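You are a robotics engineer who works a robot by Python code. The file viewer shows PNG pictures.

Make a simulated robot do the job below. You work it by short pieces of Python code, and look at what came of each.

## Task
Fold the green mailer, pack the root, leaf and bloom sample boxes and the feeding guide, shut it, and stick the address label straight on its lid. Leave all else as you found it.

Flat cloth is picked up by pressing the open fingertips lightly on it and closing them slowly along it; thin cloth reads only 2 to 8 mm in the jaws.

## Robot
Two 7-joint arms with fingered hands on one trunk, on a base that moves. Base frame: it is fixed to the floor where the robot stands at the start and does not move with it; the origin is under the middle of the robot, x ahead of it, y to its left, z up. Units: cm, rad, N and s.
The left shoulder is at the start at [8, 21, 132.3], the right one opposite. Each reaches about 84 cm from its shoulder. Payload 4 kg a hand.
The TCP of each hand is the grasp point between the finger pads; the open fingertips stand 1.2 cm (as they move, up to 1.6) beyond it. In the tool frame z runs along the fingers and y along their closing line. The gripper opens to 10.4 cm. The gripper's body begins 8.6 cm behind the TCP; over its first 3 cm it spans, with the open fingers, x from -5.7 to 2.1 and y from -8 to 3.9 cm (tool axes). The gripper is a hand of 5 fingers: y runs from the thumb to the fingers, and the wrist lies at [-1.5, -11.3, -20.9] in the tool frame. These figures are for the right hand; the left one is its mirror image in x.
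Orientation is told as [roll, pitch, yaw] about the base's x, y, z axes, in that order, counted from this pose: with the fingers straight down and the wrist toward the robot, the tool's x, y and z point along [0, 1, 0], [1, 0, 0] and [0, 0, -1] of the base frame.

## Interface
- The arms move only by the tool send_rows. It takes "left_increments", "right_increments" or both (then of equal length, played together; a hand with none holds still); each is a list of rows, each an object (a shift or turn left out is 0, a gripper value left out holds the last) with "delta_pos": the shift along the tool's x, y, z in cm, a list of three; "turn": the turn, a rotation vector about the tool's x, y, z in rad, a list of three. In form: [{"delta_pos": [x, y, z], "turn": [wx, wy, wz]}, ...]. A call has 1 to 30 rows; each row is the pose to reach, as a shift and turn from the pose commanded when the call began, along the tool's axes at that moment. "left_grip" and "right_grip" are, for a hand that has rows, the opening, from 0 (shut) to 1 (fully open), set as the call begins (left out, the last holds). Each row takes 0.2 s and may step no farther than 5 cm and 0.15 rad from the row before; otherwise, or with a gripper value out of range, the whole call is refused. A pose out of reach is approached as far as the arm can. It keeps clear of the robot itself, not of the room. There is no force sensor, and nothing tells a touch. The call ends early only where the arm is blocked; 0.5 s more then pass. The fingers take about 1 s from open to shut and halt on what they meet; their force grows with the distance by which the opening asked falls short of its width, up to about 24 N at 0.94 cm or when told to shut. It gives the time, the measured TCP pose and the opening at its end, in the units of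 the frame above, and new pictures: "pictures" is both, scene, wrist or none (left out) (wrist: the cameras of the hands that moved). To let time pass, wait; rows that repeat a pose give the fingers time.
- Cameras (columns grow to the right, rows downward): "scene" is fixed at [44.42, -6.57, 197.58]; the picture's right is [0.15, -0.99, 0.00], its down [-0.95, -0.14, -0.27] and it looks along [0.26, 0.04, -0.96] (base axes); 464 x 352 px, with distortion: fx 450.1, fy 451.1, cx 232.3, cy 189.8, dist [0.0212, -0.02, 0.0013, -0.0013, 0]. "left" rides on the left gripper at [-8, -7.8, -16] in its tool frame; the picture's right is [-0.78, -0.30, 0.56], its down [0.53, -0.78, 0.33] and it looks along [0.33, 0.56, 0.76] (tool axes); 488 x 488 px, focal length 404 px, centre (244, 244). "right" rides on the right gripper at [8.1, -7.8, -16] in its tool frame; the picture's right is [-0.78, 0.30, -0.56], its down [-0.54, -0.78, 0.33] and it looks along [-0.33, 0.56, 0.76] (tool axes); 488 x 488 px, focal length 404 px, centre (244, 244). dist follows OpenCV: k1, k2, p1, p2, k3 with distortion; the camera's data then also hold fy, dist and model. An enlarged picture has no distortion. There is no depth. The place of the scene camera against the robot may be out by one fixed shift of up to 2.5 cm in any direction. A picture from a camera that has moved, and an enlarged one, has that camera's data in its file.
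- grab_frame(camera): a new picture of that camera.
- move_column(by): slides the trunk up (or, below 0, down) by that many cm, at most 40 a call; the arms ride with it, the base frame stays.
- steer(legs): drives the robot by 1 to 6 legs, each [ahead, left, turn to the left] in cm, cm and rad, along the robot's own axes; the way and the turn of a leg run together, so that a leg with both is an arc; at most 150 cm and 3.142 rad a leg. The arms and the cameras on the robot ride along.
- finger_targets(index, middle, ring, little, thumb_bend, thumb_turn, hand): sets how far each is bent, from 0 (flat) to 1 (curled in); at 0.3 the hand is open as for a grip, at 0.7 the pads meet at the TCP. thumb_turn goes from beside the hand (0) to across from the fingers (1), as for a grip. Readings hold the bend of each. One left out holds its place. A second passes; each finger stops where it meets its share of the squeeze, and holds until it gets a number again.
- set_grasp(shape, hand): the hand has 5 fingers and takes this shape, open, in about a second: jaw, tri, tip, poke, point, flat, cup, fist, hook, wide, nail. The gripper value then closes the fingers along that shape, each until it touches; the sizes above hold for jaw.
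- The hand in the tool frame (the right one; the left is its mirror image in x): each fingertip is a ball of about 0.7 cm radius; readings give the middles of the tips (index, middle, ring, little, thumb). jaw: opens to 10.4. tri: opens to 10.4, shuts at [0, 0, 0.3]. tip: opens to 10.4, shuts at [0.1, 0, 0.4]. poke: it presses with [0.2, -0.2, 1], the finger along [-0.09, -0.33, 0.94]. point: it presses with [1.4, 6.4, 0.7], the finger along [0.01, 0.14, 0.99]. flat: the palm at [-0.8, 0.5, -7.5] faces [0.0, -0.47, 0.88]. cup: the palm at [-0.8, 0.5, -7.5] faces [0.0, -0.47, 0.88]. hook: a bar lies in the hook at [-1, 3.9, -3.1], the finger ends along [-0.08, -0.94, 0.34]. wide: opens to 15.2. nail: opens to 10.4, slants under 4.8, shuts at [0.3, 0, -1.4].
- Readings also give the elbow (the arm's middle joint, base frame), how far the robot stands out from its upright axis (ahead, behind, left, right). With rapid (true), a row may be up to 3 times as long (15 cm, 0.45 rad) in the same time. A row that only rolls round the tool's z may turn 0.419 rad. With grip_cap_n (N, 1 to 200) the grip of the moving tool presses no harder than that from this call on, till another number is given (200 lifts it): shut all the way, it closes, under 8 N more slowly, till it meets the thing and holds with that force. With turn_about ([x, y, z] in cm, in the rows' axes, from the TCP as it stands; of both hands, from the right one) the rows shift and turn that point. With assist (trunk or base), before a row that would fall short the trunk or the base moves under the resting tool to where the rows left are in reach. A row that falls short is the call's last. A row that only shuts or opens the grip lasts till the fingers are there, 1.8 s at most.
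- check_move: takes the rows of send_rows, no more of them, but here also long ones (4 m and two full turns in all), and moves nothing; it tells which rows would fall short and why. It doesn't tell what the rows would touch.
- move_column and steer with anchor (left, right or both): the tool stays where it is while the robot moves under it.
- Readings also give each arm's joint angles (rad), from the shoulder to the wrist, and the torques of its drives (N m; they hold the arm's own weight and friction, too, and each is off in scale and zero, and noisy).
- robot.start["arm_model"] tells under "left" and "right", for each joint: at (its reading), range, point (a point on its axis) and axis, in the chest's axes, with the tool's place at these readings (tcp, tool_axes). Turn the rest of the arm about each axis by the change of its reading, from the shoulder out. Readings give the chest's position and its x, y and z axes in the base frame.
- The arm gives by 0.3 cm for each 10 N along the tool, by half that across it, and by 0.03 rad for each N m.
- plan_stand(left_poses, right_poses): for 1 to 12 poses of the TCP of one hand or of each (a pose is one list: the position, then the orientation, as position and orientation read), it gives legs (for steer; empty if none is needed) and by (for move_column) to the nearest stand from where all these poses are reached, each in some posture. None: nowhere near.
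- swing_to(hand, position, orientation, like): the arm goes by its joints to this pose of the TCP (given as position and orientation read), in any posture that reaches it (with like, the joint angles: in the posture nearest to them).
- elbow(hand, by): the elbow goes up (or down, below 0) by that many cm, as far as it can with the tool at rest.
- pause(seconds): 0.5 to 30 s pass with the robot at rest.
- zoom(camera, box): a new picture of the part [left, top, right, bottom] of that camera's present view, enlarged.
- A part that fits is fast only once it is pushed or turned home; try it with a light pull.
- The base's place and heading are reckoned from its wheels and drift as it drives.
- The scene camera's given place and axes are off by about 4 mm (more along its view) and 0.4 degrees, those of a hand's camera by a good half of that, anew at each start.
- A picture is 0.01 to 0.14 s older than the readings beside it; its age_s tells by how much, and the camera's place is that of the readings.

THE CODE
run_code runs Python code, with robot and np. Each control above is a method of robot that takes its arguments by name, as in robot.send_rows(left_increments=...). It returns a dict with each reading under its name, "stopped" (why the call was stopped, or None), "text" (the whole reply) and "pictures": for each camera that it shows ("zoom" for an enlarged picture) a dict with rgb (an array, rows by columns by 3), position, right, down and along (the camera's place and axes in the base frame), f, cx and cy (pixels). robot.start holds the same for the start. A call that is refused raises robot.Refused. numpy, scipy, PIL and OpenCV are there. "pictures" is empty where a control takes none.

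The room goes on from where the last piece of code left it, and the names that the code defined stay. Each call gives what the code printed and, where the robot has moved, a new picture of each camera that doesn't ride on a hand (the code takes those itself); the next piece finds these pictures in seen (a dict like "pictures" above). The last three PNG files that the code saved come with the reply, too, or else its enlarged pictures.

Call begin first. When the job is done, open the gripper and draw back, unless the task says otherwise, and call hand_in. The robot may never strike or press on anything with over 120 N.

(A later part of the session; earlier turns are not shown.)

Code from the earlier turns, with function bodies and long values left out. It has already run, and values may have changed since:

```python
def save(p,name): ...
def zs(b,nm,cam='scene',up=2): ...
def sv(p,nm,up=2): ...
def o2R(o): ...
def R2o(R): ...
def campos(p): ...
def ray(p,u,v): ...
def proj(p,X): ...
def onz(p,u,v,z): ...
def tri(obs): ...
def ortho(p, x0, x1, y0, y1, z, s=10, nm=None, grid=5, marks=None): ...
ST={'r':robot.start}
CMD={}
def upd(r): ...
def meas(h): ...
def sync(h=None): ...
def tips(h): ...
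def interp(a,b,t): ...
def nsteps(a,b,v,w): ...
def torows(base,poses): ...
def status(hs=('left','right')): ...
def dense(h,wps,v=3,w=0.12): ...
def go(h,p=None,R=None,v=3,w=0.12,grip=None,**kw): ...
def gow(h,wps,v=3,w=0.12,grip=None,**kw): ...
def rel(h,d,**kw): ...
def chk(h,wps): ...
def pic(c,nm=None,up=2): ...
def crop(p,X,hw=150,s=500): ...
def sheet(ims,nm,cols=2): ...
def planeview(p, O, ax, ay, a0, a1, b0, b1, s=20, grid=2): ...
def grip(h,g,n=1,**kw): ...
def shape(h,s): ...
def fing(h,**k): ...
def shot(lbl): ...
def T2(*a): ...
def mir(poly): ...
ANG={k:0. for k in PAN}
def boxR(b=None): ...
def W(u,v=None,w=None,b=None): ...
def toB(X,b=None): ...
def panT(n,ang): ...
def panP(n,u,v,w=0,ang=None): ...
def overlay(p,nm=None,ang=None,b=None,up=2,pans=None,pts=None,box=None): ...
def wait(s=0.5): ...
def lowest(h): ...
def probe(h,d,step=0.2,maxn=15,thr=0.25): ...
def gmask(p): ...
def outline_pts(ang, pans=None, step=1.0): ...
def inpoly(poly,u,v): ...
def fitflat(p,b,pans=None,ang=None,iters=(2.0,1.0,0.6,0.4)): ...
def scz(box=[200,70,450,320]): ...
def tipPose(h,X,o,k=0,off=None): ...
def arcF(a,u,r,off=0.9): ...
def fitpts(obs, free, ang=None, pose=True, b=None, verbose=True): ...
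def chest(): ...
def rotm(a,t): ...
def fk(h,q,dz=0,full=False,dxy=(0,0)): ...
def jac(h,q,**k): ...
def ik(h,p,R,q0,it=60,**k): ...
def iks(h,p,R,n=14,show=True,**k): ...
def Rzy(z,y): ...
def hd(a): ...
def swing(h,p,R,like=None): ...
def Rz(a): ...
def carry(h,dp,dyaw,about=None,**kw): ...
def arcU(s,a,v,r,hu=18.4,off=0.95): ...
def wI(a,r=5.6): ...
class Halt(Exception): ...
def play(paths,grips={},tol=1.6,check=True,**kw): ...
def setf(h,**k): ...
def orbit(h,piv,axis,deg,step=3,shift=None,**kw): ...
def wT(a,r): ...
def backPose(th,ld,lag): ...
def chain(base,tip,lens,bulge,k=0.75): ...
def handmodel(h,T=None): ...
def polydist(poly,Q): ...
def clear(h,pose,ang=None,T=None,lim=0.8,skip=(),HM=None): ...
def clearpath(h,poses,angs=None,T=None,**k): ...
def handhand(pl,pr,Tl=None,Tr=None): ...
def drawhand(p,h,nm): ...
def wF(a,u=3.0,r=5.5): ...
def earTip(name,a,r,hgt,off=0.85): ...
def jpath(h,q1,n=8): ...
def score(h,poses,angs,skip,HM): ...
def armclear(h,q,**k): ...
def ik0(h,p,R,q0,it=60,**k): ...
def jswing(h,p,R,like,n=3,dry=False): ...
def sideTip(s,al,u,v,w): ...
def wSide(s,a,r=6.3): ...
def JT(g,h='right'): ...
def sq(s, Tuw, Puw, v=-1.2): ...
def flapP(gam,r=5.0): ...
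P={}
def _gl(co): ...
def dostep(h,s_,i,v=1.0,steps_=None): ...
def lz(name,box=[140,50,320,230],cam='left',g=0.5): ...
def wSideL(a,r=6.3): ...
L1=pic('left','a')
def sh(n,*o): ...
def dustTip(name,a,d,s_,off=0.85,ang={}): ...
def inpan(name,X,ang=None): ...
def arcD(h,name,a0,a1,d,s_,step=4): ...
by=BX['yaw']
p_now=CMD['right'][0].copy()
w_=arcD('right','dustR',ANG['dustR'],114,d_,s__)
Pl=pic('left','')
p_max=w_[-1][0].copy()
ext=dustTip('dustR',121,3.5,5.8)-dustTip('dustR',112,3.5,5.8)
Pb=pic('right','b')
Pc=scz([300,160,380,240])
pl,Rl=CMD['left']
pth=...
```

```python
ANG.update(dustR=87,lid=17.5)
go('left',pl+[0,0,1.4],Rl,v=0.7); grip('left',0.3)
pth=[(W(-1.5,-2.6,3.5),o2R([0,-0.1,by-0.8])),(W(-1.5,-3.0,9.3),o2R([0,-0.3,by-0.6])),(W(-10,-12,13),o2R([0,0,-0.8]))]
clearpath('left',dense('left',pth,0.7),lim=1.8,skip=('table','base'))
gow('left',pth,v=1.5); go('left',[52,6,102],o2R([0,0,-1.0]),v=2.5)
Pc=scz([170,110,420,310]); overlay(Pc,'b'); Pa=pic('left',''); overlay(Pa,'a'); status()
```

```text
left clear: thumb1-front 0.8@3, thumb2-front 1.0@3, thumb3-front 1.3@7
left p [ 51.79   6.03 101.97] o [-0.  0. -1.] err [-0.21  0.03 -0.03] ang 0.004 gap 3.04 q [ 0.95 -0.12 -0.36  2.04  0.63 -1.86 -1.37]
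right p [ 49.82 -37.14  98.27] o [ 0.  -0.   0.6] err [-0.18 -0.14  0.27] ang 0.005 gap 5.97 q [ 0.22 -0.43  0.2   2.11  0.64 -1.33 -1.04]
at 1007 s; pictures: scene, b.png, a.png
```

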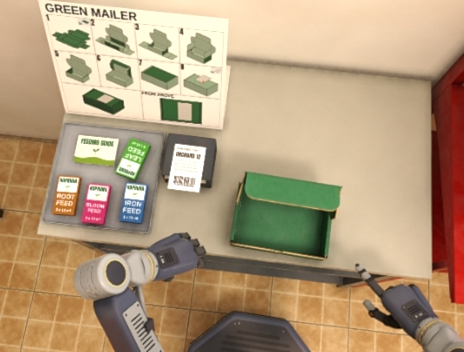

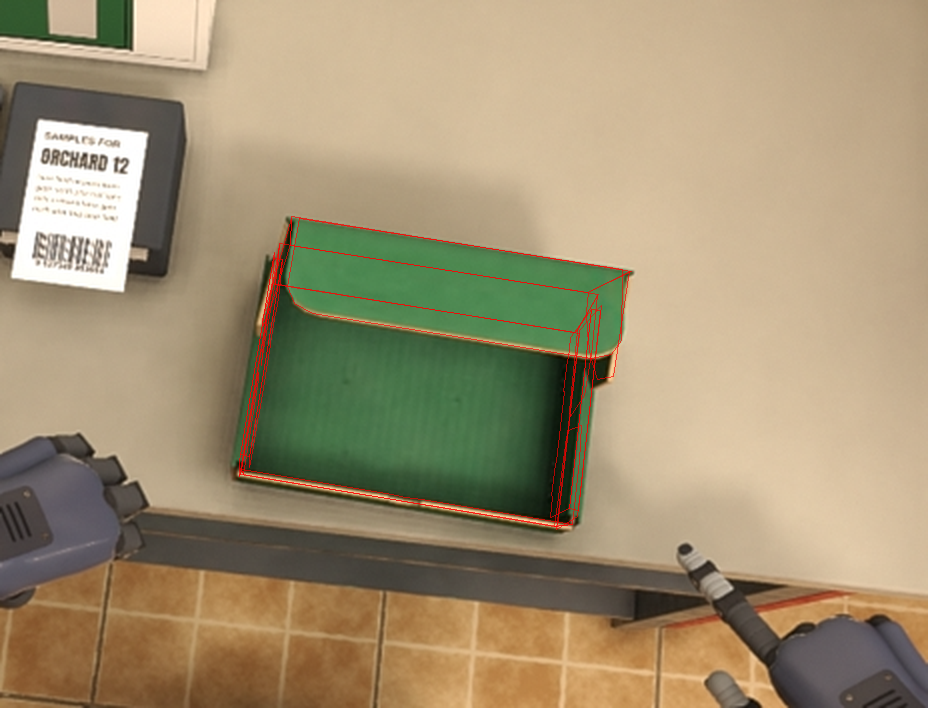

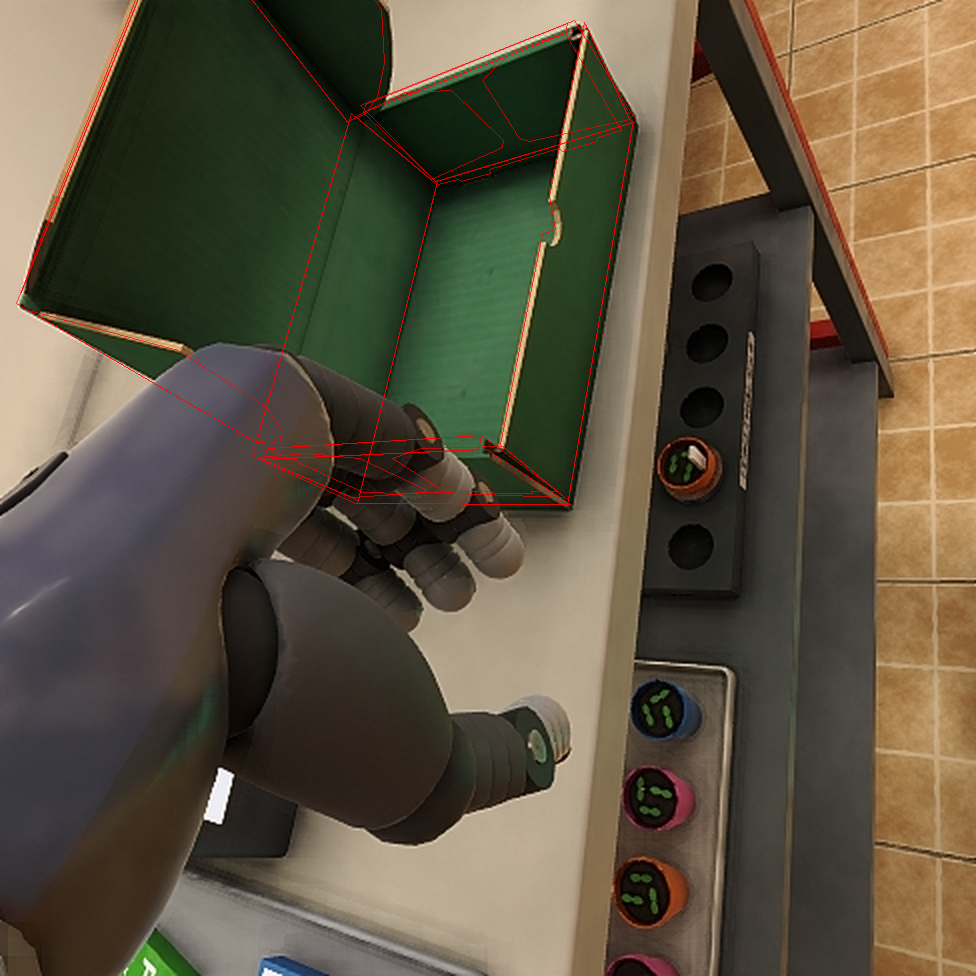

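```python
go('right',[41,-40,104],o2R([0,0,0.4]),v=3); shape('right','jaw')
go('left',[49,8,106],o2R([0,0,-0.5]),v=3)
r=upd(robot.steer(legs=[[4.5,19,0.012]])); print(r['stopped'],r['robot x, y, heading'] if 'robot x, y, heading' in r else r['text'][-400:]); sync('left'); sync('right')
r=upd(robot.move_column(by=-6)); sync('left'); sync('right'); print(r['chest position']); status()
Pa=pic('left','a'); Pb=pic('right',''); overlay(Pb,'b')
```

```text
None [23.99, 2.61, 0.007]
[24.44, 2.54, 134.3]
left p [ 53.16  26.96 100.13] o [ 0.    0.   -0.49] err [0. 0. 0.] ang 0.000 gap 3.04 q [ 1.09 -0.33 -0.31  2.33  0.53 -1.78 -1.12]
right p [ 45.61 -21.36  98.1 ] o [0.   0.   0.41] err [0. 0. 0.] ang 0.000 gap 9.72 q [ 0.31 -0.79  0.46  2.4   0.88 -1.33 -1.07]
at 1015 s; pictures: scene, a.png, b.png
```

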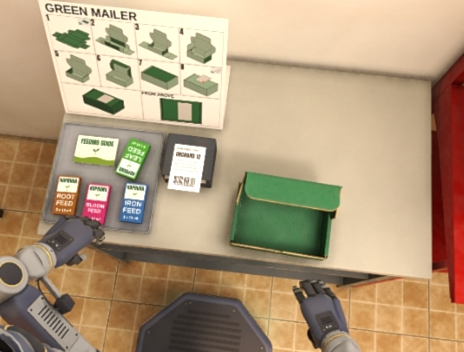

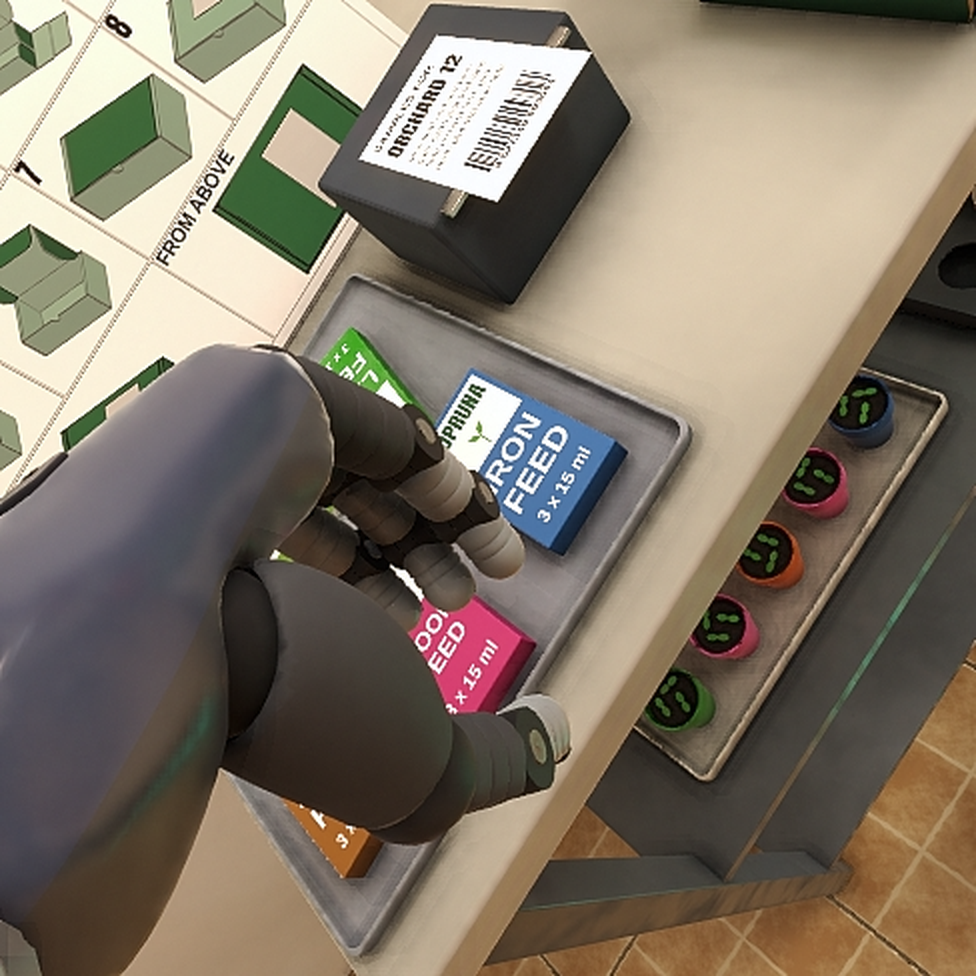

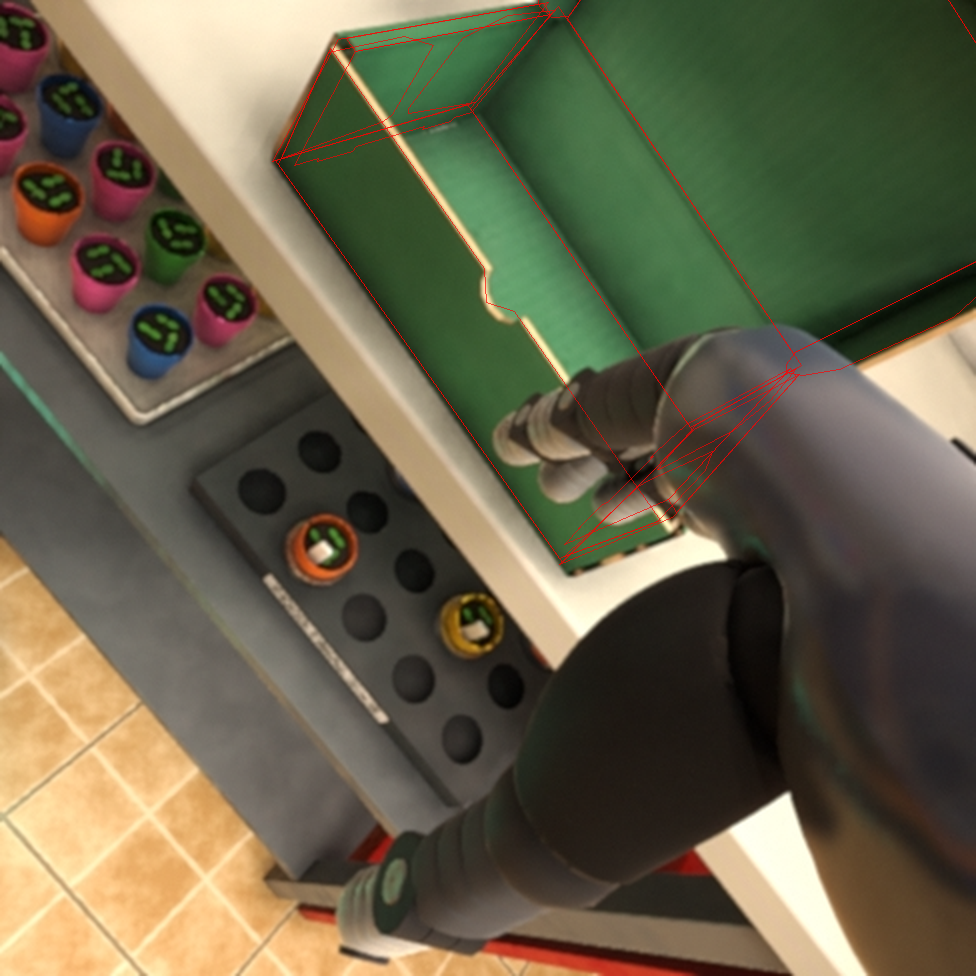

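```python
L4=Pa
go('left',[58,40,100],o2R([0,-0.1,0.15]),v=3); wait(0.5); L5=pic('left','a')
pth=[([76,50,101],o2R([0,0.1,-0.9]))]; t_=chk('left',pth); print(t_[:200]); clearpath('left',dense('left',pth,1),lim=4)
gow('left',pth,v=3); wait(0.5); L6=pic('left','b'); status()
```

```text
every row is in reach
left fingertips at the last pose, as now bent (base frame): [[77.1, 47.7, 100.3], [78.4, 48.8, 100.3], [79.7, 49.7, 100.6], [81.1, 50.4, 102.0], [74.8, 51.7, 100.8]]
  left clear: ok
left p [ 76.49  50.02 100.98] o [ 0.   0.1 -0.9] err [ 0.49  0.02 -0.02] ang 0.002 gap 3.04 q [ 0.89  0.98 -0.44  0.81  0.91 -1.66 -1.4 ]
right p [ 45.8  -21.2   98.01] o [0.   0.   0.41] err [ 0.19  0.16 -0.09] ang 0.004 gap 9.72 q [ 0.31 -0.79  0.46  2.4   0.88 -1.33 -1.07]
at 1024 s; pictures: scene, a.png, b.png
```

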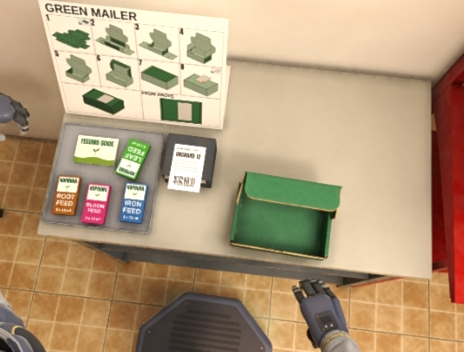

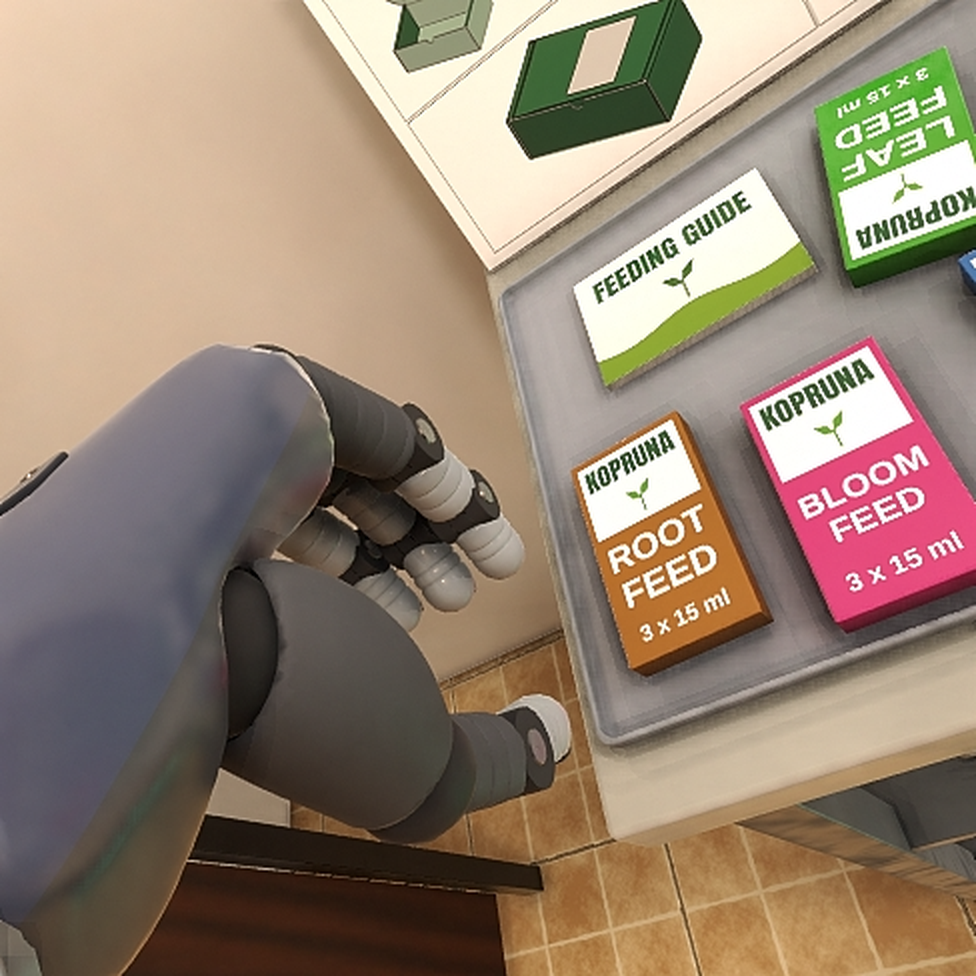

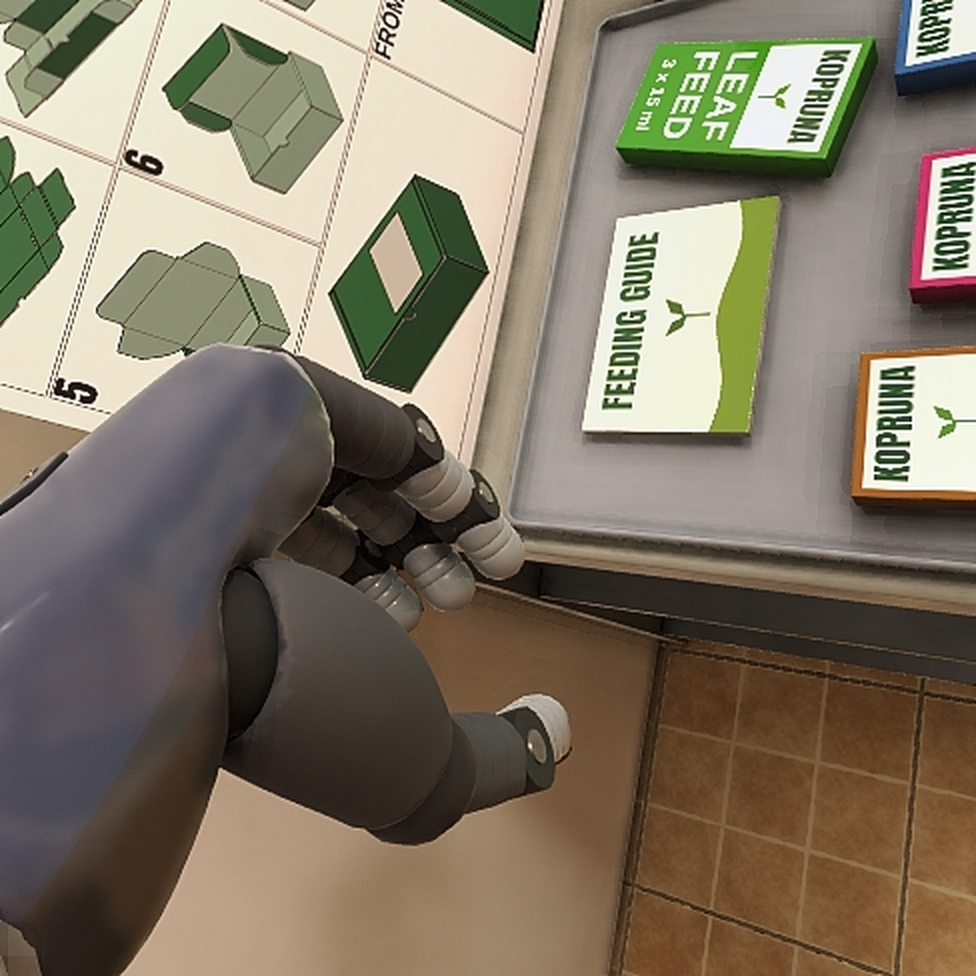

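```python
cBL=sh('card BL',(L5,573,285),(L6,583,431)); cFL=sh('card FL',(L5,606,385),(L6,749,434)); cBR=sh('card BR',(L5,756,168),(L6,617,217)); cFR=sh('card FR',(L5,815,265),(L6,779,197))
sh('leaf back-left',(L5,815,106),(L6,616,148)); sh('leaf back-right',(L5,945,46),(L6,659,40)); sh('leaf front-left',(L5,846,268),(L6,826,159)); sh('leaf front-left bottom',(L5,857,287),(L6,831,175))
sh('root BL',(L5,571,468),(L6,851,495)); sh('root BR',(L5,675,410),(L6,861,353)); sh('bloom BL',(L5,740,406),(L6,909,287)); sh('bloom BR',(L5,870,335),(L6,922,153))
sh('iron BL',(L5,959,259),(L6,895,71))
print('FL/FR on 88.6:',[np.round(onz(L5,x/2,y/2,88.6),2) for x,y in [(631,667),(767,609),(838,624)]])
sh('lab NL',(L4,499,201),(L1,667,348)); sh('lab NR',(L4,591,51),(L1,836,229)); sh('lab FL',(L4,359,158),(L1,565,187)); sh('lab FR',(L4,433,36),(L1,699,79))
print([np.round(onz(L4,x/2,y/2,93.7),2) for x,y in [(499,201),(591,51),(359,158),(433,36)]]); print([np.round(onz(L1,x/2,y/2,93.7),2) for x,y in [(667,348),(836,229),(565,187),(699,79)]])
lz('z',[280,170,390,230],'left',1.0)
```

```text
card BL [82.93 40.69 86.92] [0.12 0.12]
card FL [75.67 40.46 86.8 ] [0.14 0.14]
card BR [83.3  30.27 86.85] [0.22 0.22]
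card FR [76.01 30.07 86.71] [0.17 0.17]
leaf back-left [83.78 26.97 87.57] [0.1 0.1]
leaf back-right [82.45 21.74 87.74] [0.22 0.22]
leaf front-left [74.13 29.18 87.67] [0.13 0.13]
leaf front-left bottom [74.15 29.08 86.33] [0.18 0.18]
root BL [71.5  42.81 87.66] [0.16 0.16]
root BR [71.79 37.49 87.63] [0.2 0.2]
bloom BL [70.49 34.94 87.58] [0.22 0.22]
bloom BR [70.64 29.57 87.71] [0.21 0.21]
iron BL [71.98 25.77 87.66] [0.22 0.22]
FL/FR on 88.6: [array([61.12, 41.94, 88.6 ]), array([61.34, 36.58, 88.6 ]), array([60.01, 34.63, 88.6 ])]
lab NL [70.29 14.12 93.4 ] [0.12 0.12]
lab NR [70.12  6.82 93.7 ] [0.11 0.11]
lab FL [81.7  14.22 93.43] [0.12 0.12]
lab FR [81.61  6.89 93.56] [0.04 0.04]
[array([69.77, 14.2 , 93.7 ]), array([69.99,  6.79, 93.7 ]), array([81.05, 14.3 , 93.7 ]), array([81.29,  6.99, 93.7 ])]
[array([70.18, 14.17, 93.7 ]), array([70.24,  6.87, 93.7 ]), array([81.53, 14.27, 93.7 ]), array([81.49,  6.94, 93.7 ])]
at 1026 s; pictures: z.png
```

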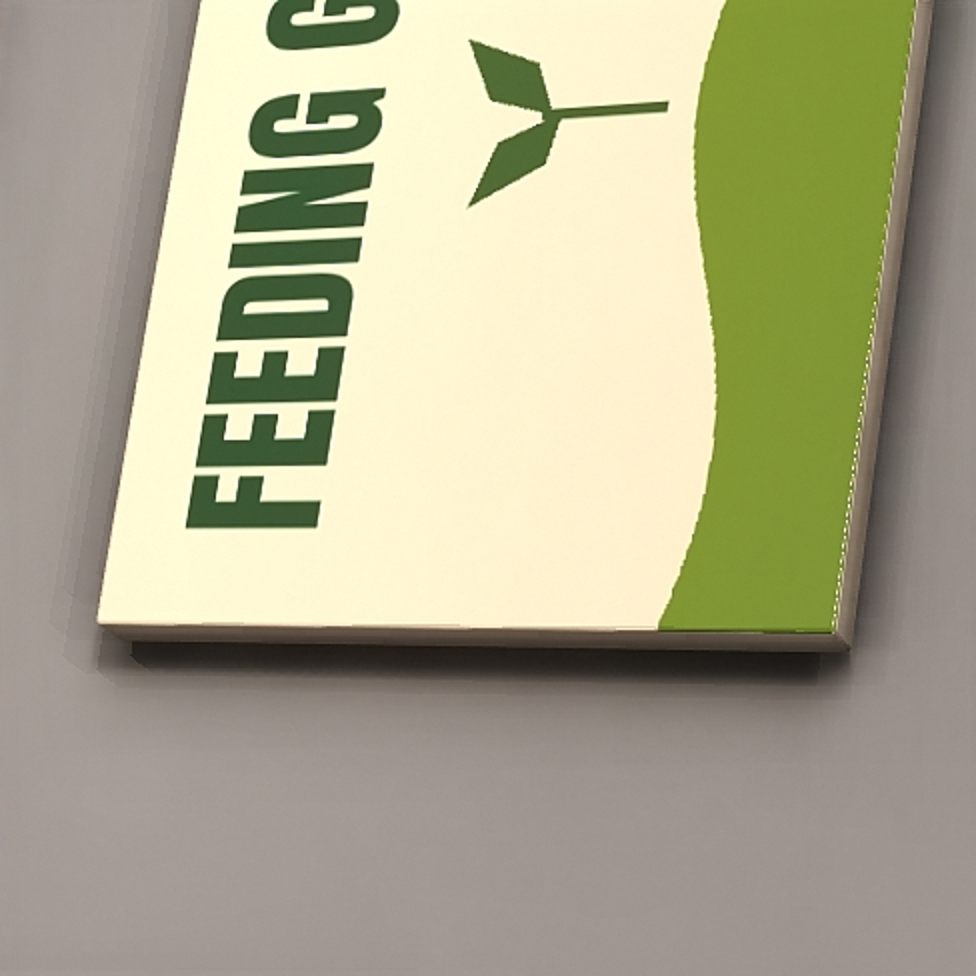

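```python
fr=[onz(L5,x/2,y/2,87.68) for x,y in [(631,667),(767,609),(838,624),(571,468),(675,410),(740,406),(870,335)]]; print(np.round(fr,2))
def rect(BL,BR,FL,Ln,Wd):
    a=np.array(BL[:2])-np.array(FL[:2]); b=np.array(BL[:2])-np.array(BR[:2]); ya=(np.arctan2(a[1],a[0])*2+np.arctan2(b[1],b[0])-np.pi/2)/3
    e1=np.array([np.cos(ya),np.sin(ya)]); e2=np.array([-e1[1],e1[0]])
    c=np.mean([np.array(BL[:2])-e1*Ln/2-e2*Wd/2,np.array(BR[:2])-e1*Ln/2+e2*Wd/2,np.array(FL[:2])+e1*Ln/2-e2*Wd/2],0); print(np.round(c,2),np.degrees(ya),np.linalg.norm(a),np.linalg.norm(b)); return c,ya
IT={}
IT['root']=rect([71.5,42.81],[71.79,37.49],fr[0],9.9,5.35); IT['bloom']=rect([70.49,34.94],[70.64,29.57],fr[2],9.9,5.35); IT['leaf']=rect([83.78,26.97],[82.45,21.74],[74.13,29.18],9.9,5.35); IT['card']=rect(cBL,cBR,cFL,7.3,10.4)
def pickpose(n,z=87.65):
    c,ya=IT[n]; R=o2R([0,0,ya-np.pi/2 if n!='card' else ya]); return (np.r_[c,z]-R[:,0]*0.4,R)
for n in IT:
    pp=pickpose(n); q,e,m=ik0('left',pp[0],pp[1],[0.6,0.4,-0.6,1.3,0.8,-1.4,-1.2]); print(n,np.round(pp[0],2),np.round(q,2),round(e,2),armclear('left',q),clear('left',pp,T=JT(0.62 if n!='card' else 0.8,'left'),lim=3,skip=('tray','table')))
for pit in (0,-0.15):
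  oP=o2R([0,pit,by])
  for w0 in (1.3,4.3):
    pth=[(W(-0.4,-9,12),oP),(W(-0.4,-1.6,10.5),oP),(W(-0.4,-0.8,w0),oP)]
    keep=CMD['left']; CMD['left']=pth[0]; clearpath('left',dense('left',pth[1:],0.7),T=JT(0.62,'left'),lim=2.0,skip=('table','base')); CMD['left']=keep
  q,e,m=ik0('left',pth[-1][0],oP,[0.6,0.0,-1.2,1.5,0.4,-0.8,-0.3]); print(q,e,m)
```

```text
[[61.5  42.32 87.68]
 [61.73 36.78 87.68]
 [60.36 34.76 87.68]
 [71.34 42.89 87.68]
 [71.55 37.58 87.68]
 [70.2  35.05 87.68]
 [70.46 29.7  87.68]]
[66.66 39.9 ] 2.911024157831511 10.010620522156046 5.327898272302129
[65.53 32.16] 1.210486843765019 10.133285694451168 5.372094563575736
[78.31 25.48] -13.355454640270125 9.899828281339031 5.396461803811827
[79.48 35.37] 1.8666542124325796 7.263757528100643 10.430175573723163
root [66.26 39.88 87.65] [ 0.96  0.62 -0.58  0.95  0.91 -1.77 -1.98] 0.0 {} {}
bloom [65.13 32.16 87.65] [ 0.91  0.44 -0.6   1.2   0.86 -1.78 -1.84] 0.0 {} {}
leaf [77.92 25.57 87.65] [ 0.37  0.9  -0.53  0.47  1.02 -1.58 -2.02] 0.0 {'poster': 2.5} {('middle1', 'dispenser'): 2.1, ('middle2', 'dispenser'): 2.1, ('middle3', 'dispenser'): 2.8, ('ring1', 'dispenser'): 2.2, ('ring2', 'dispenser'): 2.2, ('ring3', 'dispenser'): 2.5, ('little2', 'dispenser'): 2.9, ('little3', 'dispenser'): 2.9}
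card [79.49 34.97 87.65] [ 0.6   0.36 -0.38  1.27  0.28 -0.98 -0.25] 0.0 {} {}
  left clear: thumb1-front 0.8@23, thumb2-front 0.9@18, thumb3-front 0.9@18, middle1-lid 1.6@10, middle2-lid 1.6@10, palm-tuck 1.7@10, middle1-back 1.7@24, middle2-back 1.7@24
  left clear: thumb2-front 1.2@17, thumb3-front 1.2@17, middle1-lid 1.6@10, middle2-lid 1.6@10, palm-tuck 1.7@10, thumb1-front 1.8@19
[-0.47  0.65 -0.96  1.16 -0.11 -1.41  1.35] 1.6284575501324953e-14 0.6007553846767708
  left clear: thumb1-front 0.0@24, thumb2-front 0.2@22, thumb3-front 0.6@23
  left clear: thumb2-front 0.7@19, thumb3-front 0.9@16, thumb1-front 0.9@19
[-0.48  0.59 -1.01  1.18 -0.29 -1.39  1.45] 4.708984892751509e-14 0.6131046861818967
at 1026 s; pictures: none, as the robot has not moved
```

```python
def itemover(p,n,name,z=87.68):
    c,ya=IT[n]; L_,W_=(9.9,5.35) if n!='card' else (7.3,10.4)
    pts=[np.r_[c+(Rz(ya)@[a*L_/2,b*W_/2,0])[:2],z] for a in(-1,1) for b in(-1,1)]
    overlay(p,name,pans=[],pts=pts+[np.r_[t[:2],z] for t in tips('left')])
pp=pickpose('root')
gow('left',[(pp[0]+[0,0,10],pp[1]),(pp[0]+[0,0,3],pp[1])],v=2.5,grip=0.62,grip_cap_n=10); wait(0.5); status(['left']); print(tips('left'))
itemover(pic('left',''),'root','a')
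```

```text
left p [66.35 39.7  90.56] o [-0.    0.   -1.52] err [ 0.09 -0.18 -0.09] ang 0.006 gap 6.41 q [ 1.05  0.66 -0.74  1.05  1.04 -1.8  -1.88]
[[66.   35.72 90.16]
 [67.6  35.87 90.18]
 [69.21 35.91 90.45]
 [70.89 35.67 91.73]
 [66.2  43.61 90.26]]
at 1032 s; pictures: scene, a.png
```

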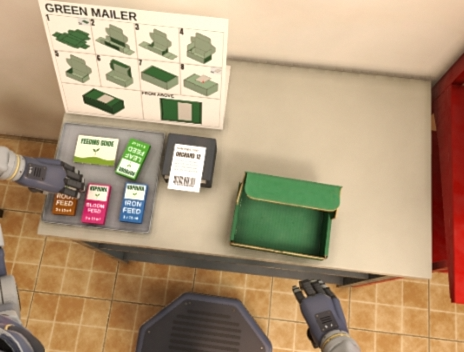

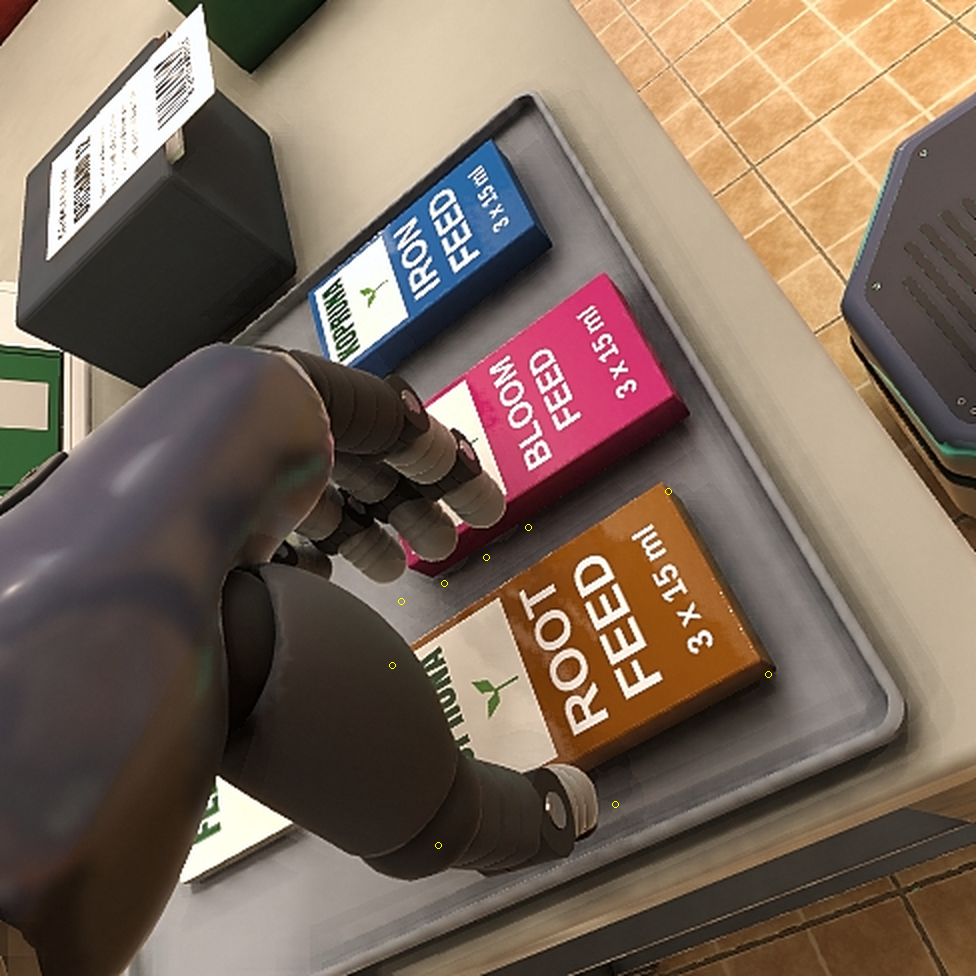

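```python
Pa=P['left']; print(T2((Pa,763,658),(L5,631,667)),T2((Pa,660,483),(L5,767,609)),T2((Pa,775,668),(L5,644,677)))
go('left',pp[0]+[0,0,0.7],None,v=0.8); probe('left',[0,0,-1],step=0.2,maxn=7,thr=0.15); pic('left','a')
```

```text
(array([61.36, 42.09, 88.19]), [0.07, 0.07]) (array([61.82, 36.74, 87.79]), [0.13, 0.13]) (array([61.35, 42.13, 87.05]), [0.15, 0.15])
-88.15 e 0.16 [-87.59 -87.61 -87.88 -89.16 -87.69] [-0.03 10.4   1.84  4.69  0.63 -0.28 -0.09]
-87.95 e 0.07 [-87.48 -87.5  -87.77 -89.05 -87.58] [-0.39 10.53  1.62  4.34  0.62 -0.29 -0.02]
-87.75 e -0.01 [-87.37 -87.38 -87.66 -88.94 -87.45] [-0.14 10.3   1.58  4.52  0.44 -0.2   0.  ]
-87.55 e -0.10 [-87.27 -87.28 -87.57 -88.84 -87.38] [ 0.12 10.42  1.41  4.13  0.33 -0.15 -0.08]
-87.35 e -0.27 [-87.25 -87.21 -87.55 -88.84 -87.34] [ 0.18  9.28  0.91  3.32 -0.1   0.14 -0.01]
at 1040 s; pictures: scene, a.png
```

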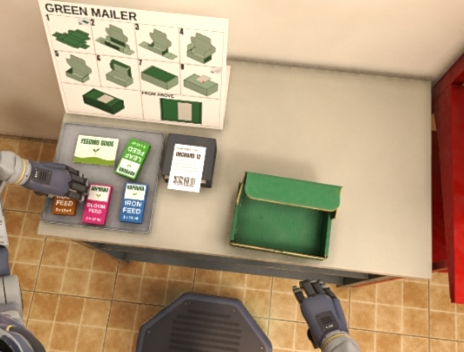

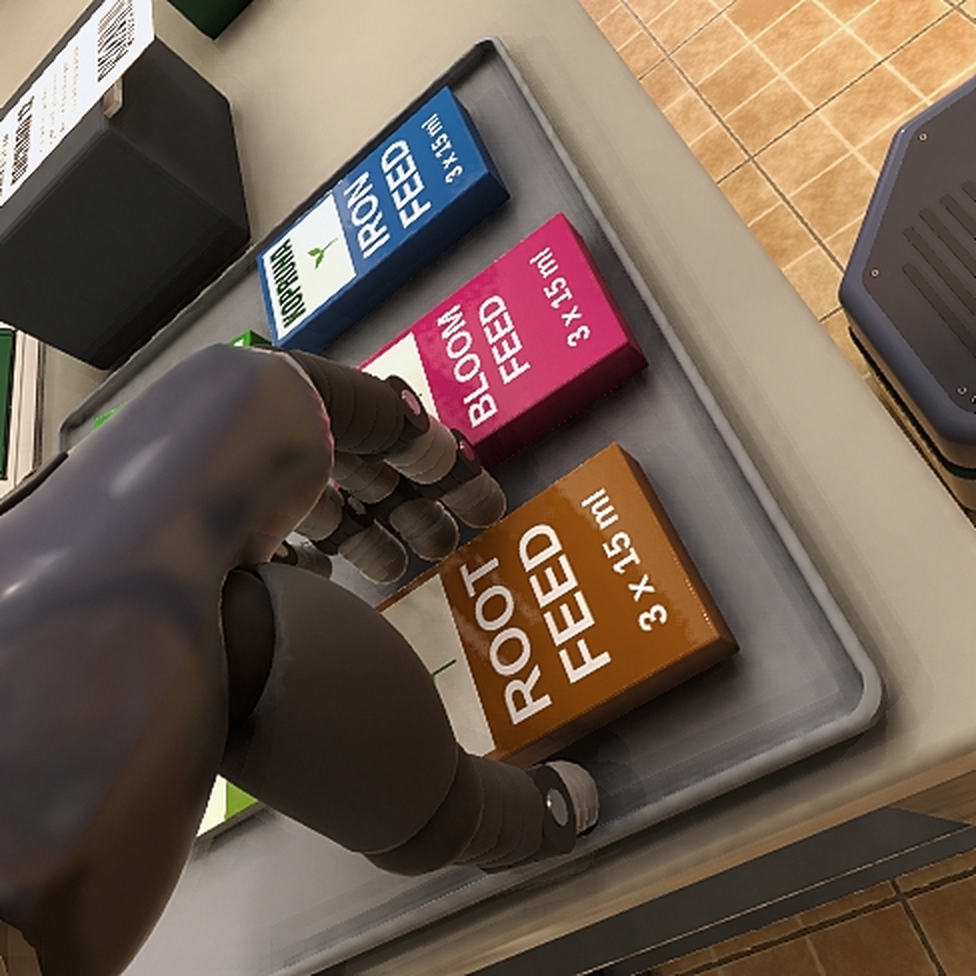

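```python
go('left',np.r_[CMD['left'][0][:2],87.62],None,v=0.5)
grip('left',0.0,grip_cap_n=10); wait(0.5); status(['left']); print(np.round(ST['r']['left_fingertips'],2))
rel('left',[0,0,3],v=0.8); status(['left']); pic('left','a')
```

```text
left p [66.31 39.74 87.65] o [-0.    0.   -1.52] err [ 0.05 -0.14  0.03] ang 0.004 gap 4.92 q [ 1.03  0.65 -0.74  0.96  1.02 -1.73 -1.95]
[[-0.49  3.07  0.45]
 [ 1.06  3.1   0.29]
 [ 2.74  2.96  0.  ]
 [ 4.29  2.57 -1.18]
 [ 0.   -3.51  0.35]]
left p [66.49 39.69 90.53] o [-0.    0.   -1.52] err [ 0.23 -0.19 -0.09] ang 0.004 gap 4.9 q [ 1.06  0.67 -0.76  1.05  1.05 -1.79 -1.88]
at 1046 s; pictures: scene, a.png
```

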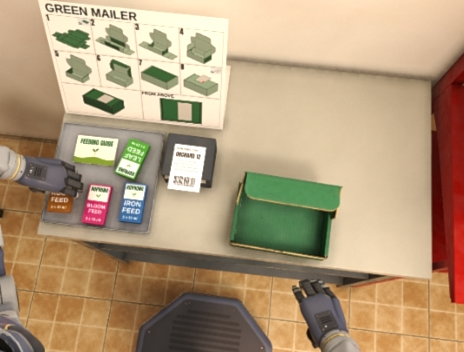

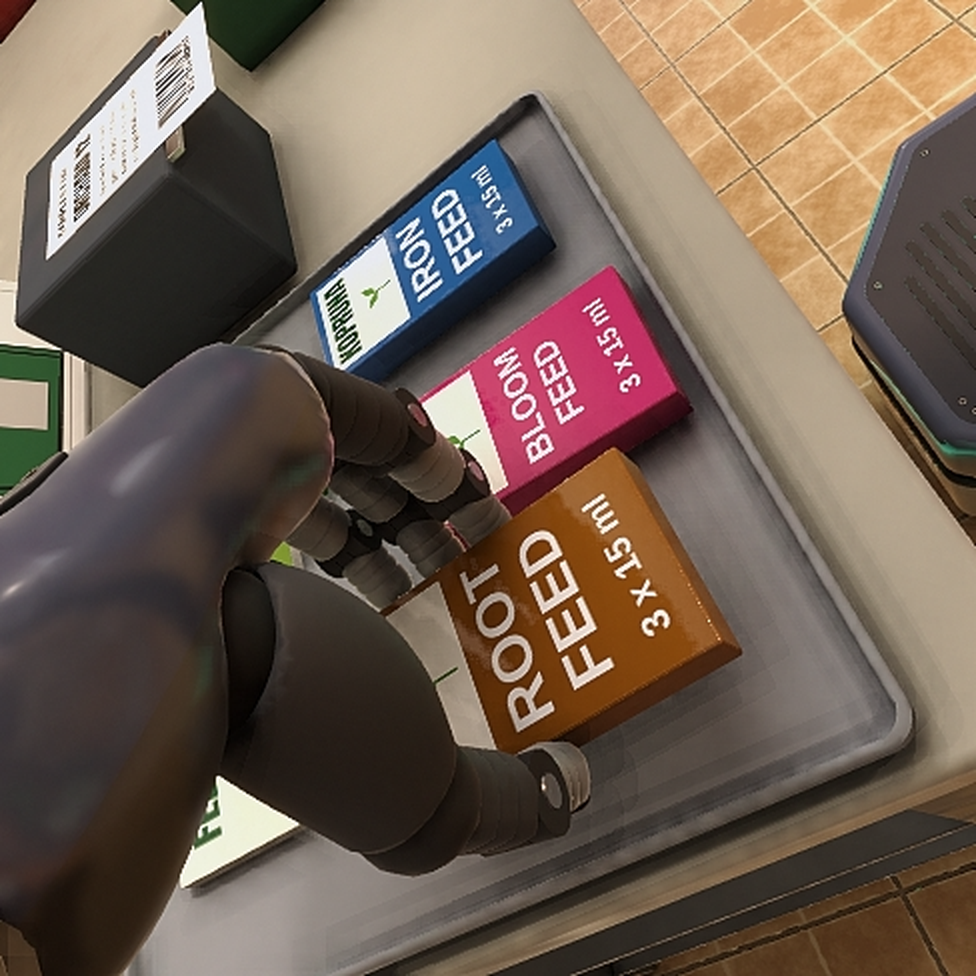

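```python
go('right',[42,-42,98],o2R([0,0,0.1]),v=3)
oP=o2R([0,0,by])
def topath(): return [(np.r_[CMD['left'][0][:2],99.5],CMD['left'][1]),(np.array([60,18,100.5]),o2R([0,0,-0.8])),(W(-0.4,-9,12),oP)]
pth=topath(); clearpath('left',dense('left',pth,1),lim=3); print(chk('left',pth)[:100],handhand(pth[-1],CMD['right']))
gow('left',pth,v=2.5,w=0.1); wait(0.3); status(); Pa=pic('left',''); overlay(Pa,'a')
```

```text
left clear: index3-tray 1.0@0, middle3-tray 1.1@0, thumb3-tray 1.1@0, ring3-tray 1.4@0, middle2-tray 2.0@0, middle1-dustL 2.1@52, middle2-dustL 2.1@52, index2-tray 2.2@0, ring2-tray 2.4@0, ring1-dustL 2.4@53, ring2-dustL 2.4@53, little3-tray 2.6@0, thumb2-tray 2.6@0
every row is in reach
left fingertips at the last pose, as now bent (base frame): [[61.1, -14.2, 97. (15.6, 'cam', 'cam')
Traceback (most recent call last):
  File "code178", line 5, in <module>
    gow('left',pth,v=2.5,w=0.1); wait(0.3); status(); Pa=pic('left',''); overlay(Pa,'a')
                                 ~~~~^^^^^
  File "code18", line 2, in wait
    def wait(s=0.5): return upd(robot.pause(seconds=s))
                                ~~~~~~~~~~~^^^^^^^^^^^
Refused: 0.3 is not a number from 0.5 to 30
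at 1058 s; pictures: scene
```

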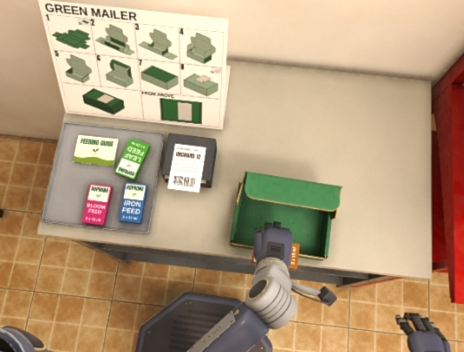

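```python
wait(0.5); status(); Pa=pic('left',''); overlay(Pa,'a'); overlay(scz([170,110,420,310]),'b')
```

```text
left p [ 58.24 -13.44  98.21] o [-0.   -0.   -0.02] err [0.28 0.02 0.06] ang 0.005 gap 4.89 q [ 1.21 -0.71 -1.98  1.51 -1.07 -1.28  0.7 ]
right p [ 42.1  -41.81  97.8 ] o [ 0.01 -0.    0.1 ] err [ 0.1   0.19 -0.2 ] ang 0.006 gap 9.72 q [-0.22 -0.45  1.56  1.95  1.1  -1.67 -1.14]
at 1061 s; pictures: scene, a.png, b.png
```

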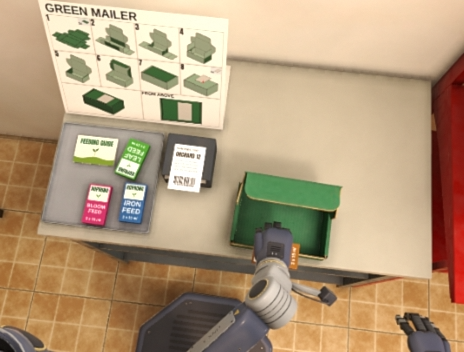

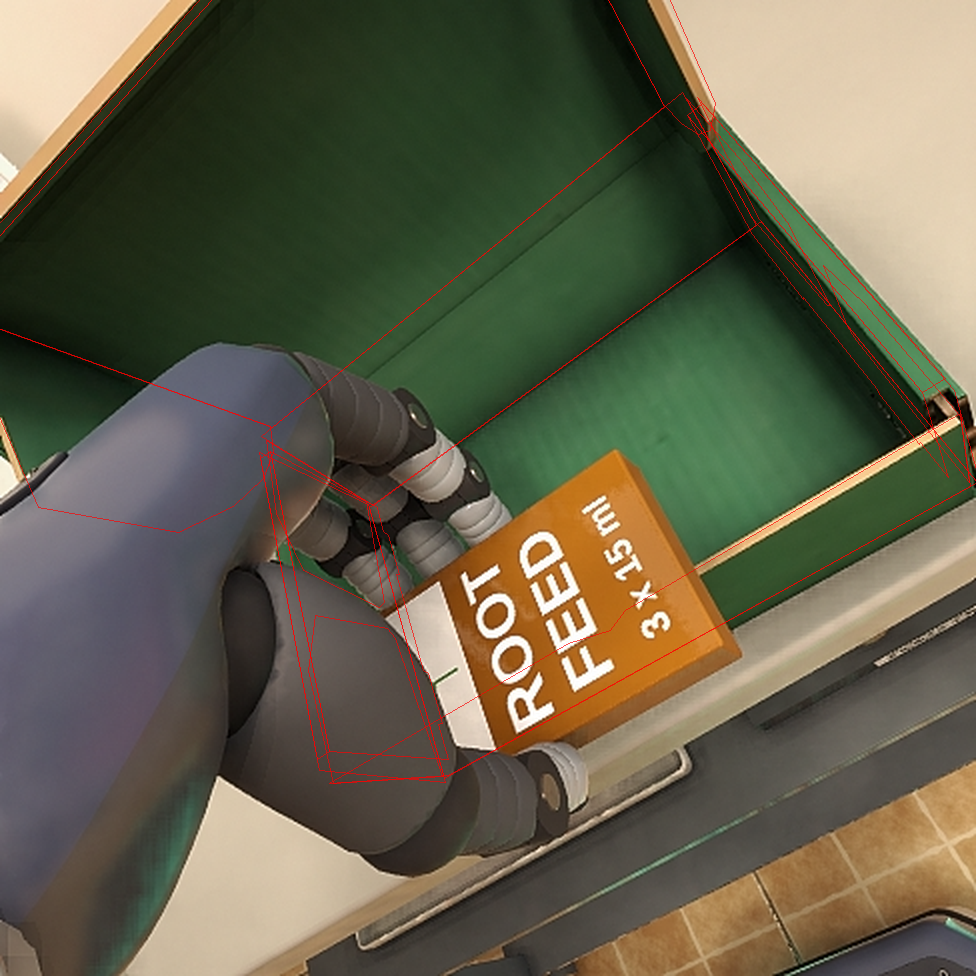

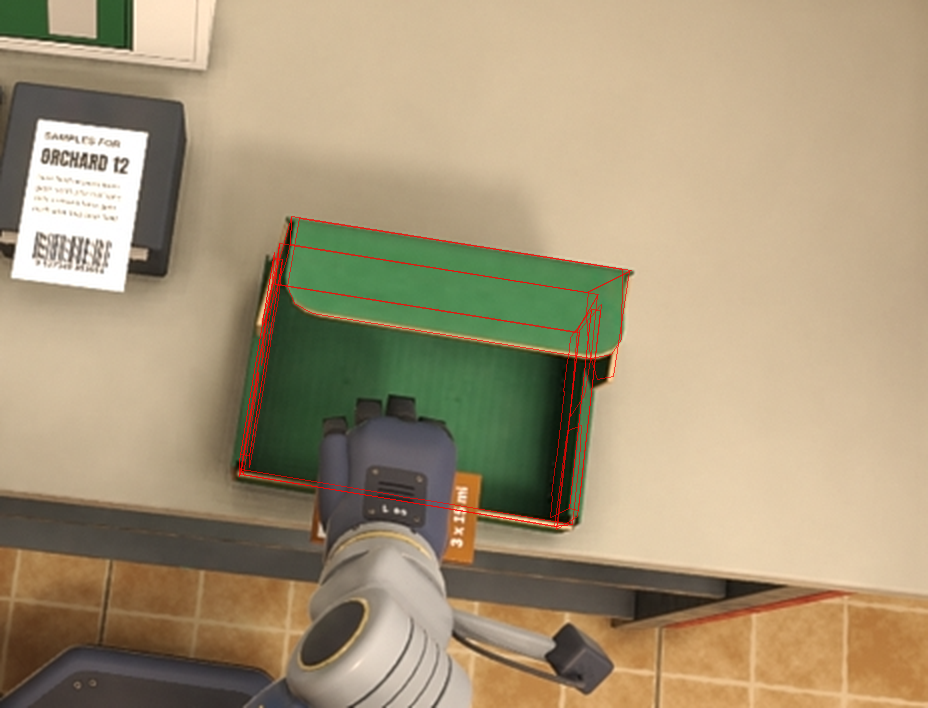

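```python
ANG.update(back=89,lid=7.8,tuck=64,front=86)
pth=[(W(0.4,-1.6,10.3),oP),(W(0.4,-0.8,7),oP),(W(0.4,-0.4,2.0),oP)]
clearpath('left',dense('left',pth,0.7),lim=1.6,skip=('table','base'))
gow('left',pth,v=1.2); probe('left',[0,0,-1],step=0.2,maxn=8,thr=0.22); status(['left']); overlay(pic('left',''),'a')
```

```text
left clear: thumb1-front 1.1@23, middle1-lid 1.2@15, middle2-lid 1.2@15, middle1-back 1.2@22, middle2-back 1.2@22, thumb2-front 1.3@21, thumb3-front 1.4@17
-87.95 e 0.01 [-87.49 -87.65 -87.94 -89.12 -87.68] [-0.01 -9.31 -2.53  5.16 -0.44  0.83  0.04]
-87.75 e 0.04 [-87.26 -87.42 -87.71 -88.89 -87.45] [  0.78 -10.07  -2.7    5.4   -0.58   0.87   0.07]
-87.55 e -0.01 [-87.12 -87.28 -87.56 -88.74 -87.29] [-0.09 -9.23 -2.44  5.34 -0.46  0.81  0.08]
-87.35 e -0.17 [-87.08 -87.24 -87.52 -88.7  -87.25] [ 0.43 -8.36 -2.07  4.3  -0.3   0.65  0.04]
-87.15 e -0.31 [-87.02 -87.18 -87.46 -88.63 -87.19] [ 0.17 -7.32 -1.    2.6  -0.15  0.11  0.01]
-86.95 e -0.49 [-87.03 -87.16 -87.46 -88.62 -87.16] [-0.56 -6.86 -0.72  1.5   0.22  0.02 -0.13]
left p [ 66.75 -14.52  87.44] o [-0.   -0.01 -0.03] err [ 0.21 -0.09  0.49] ang 0.008 gap 4.89 q [ 1.58 -0.71 -2.02  1.04 -1.09 -0.93  0.82]
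at 1071 s; pictures: scene, a.png
```

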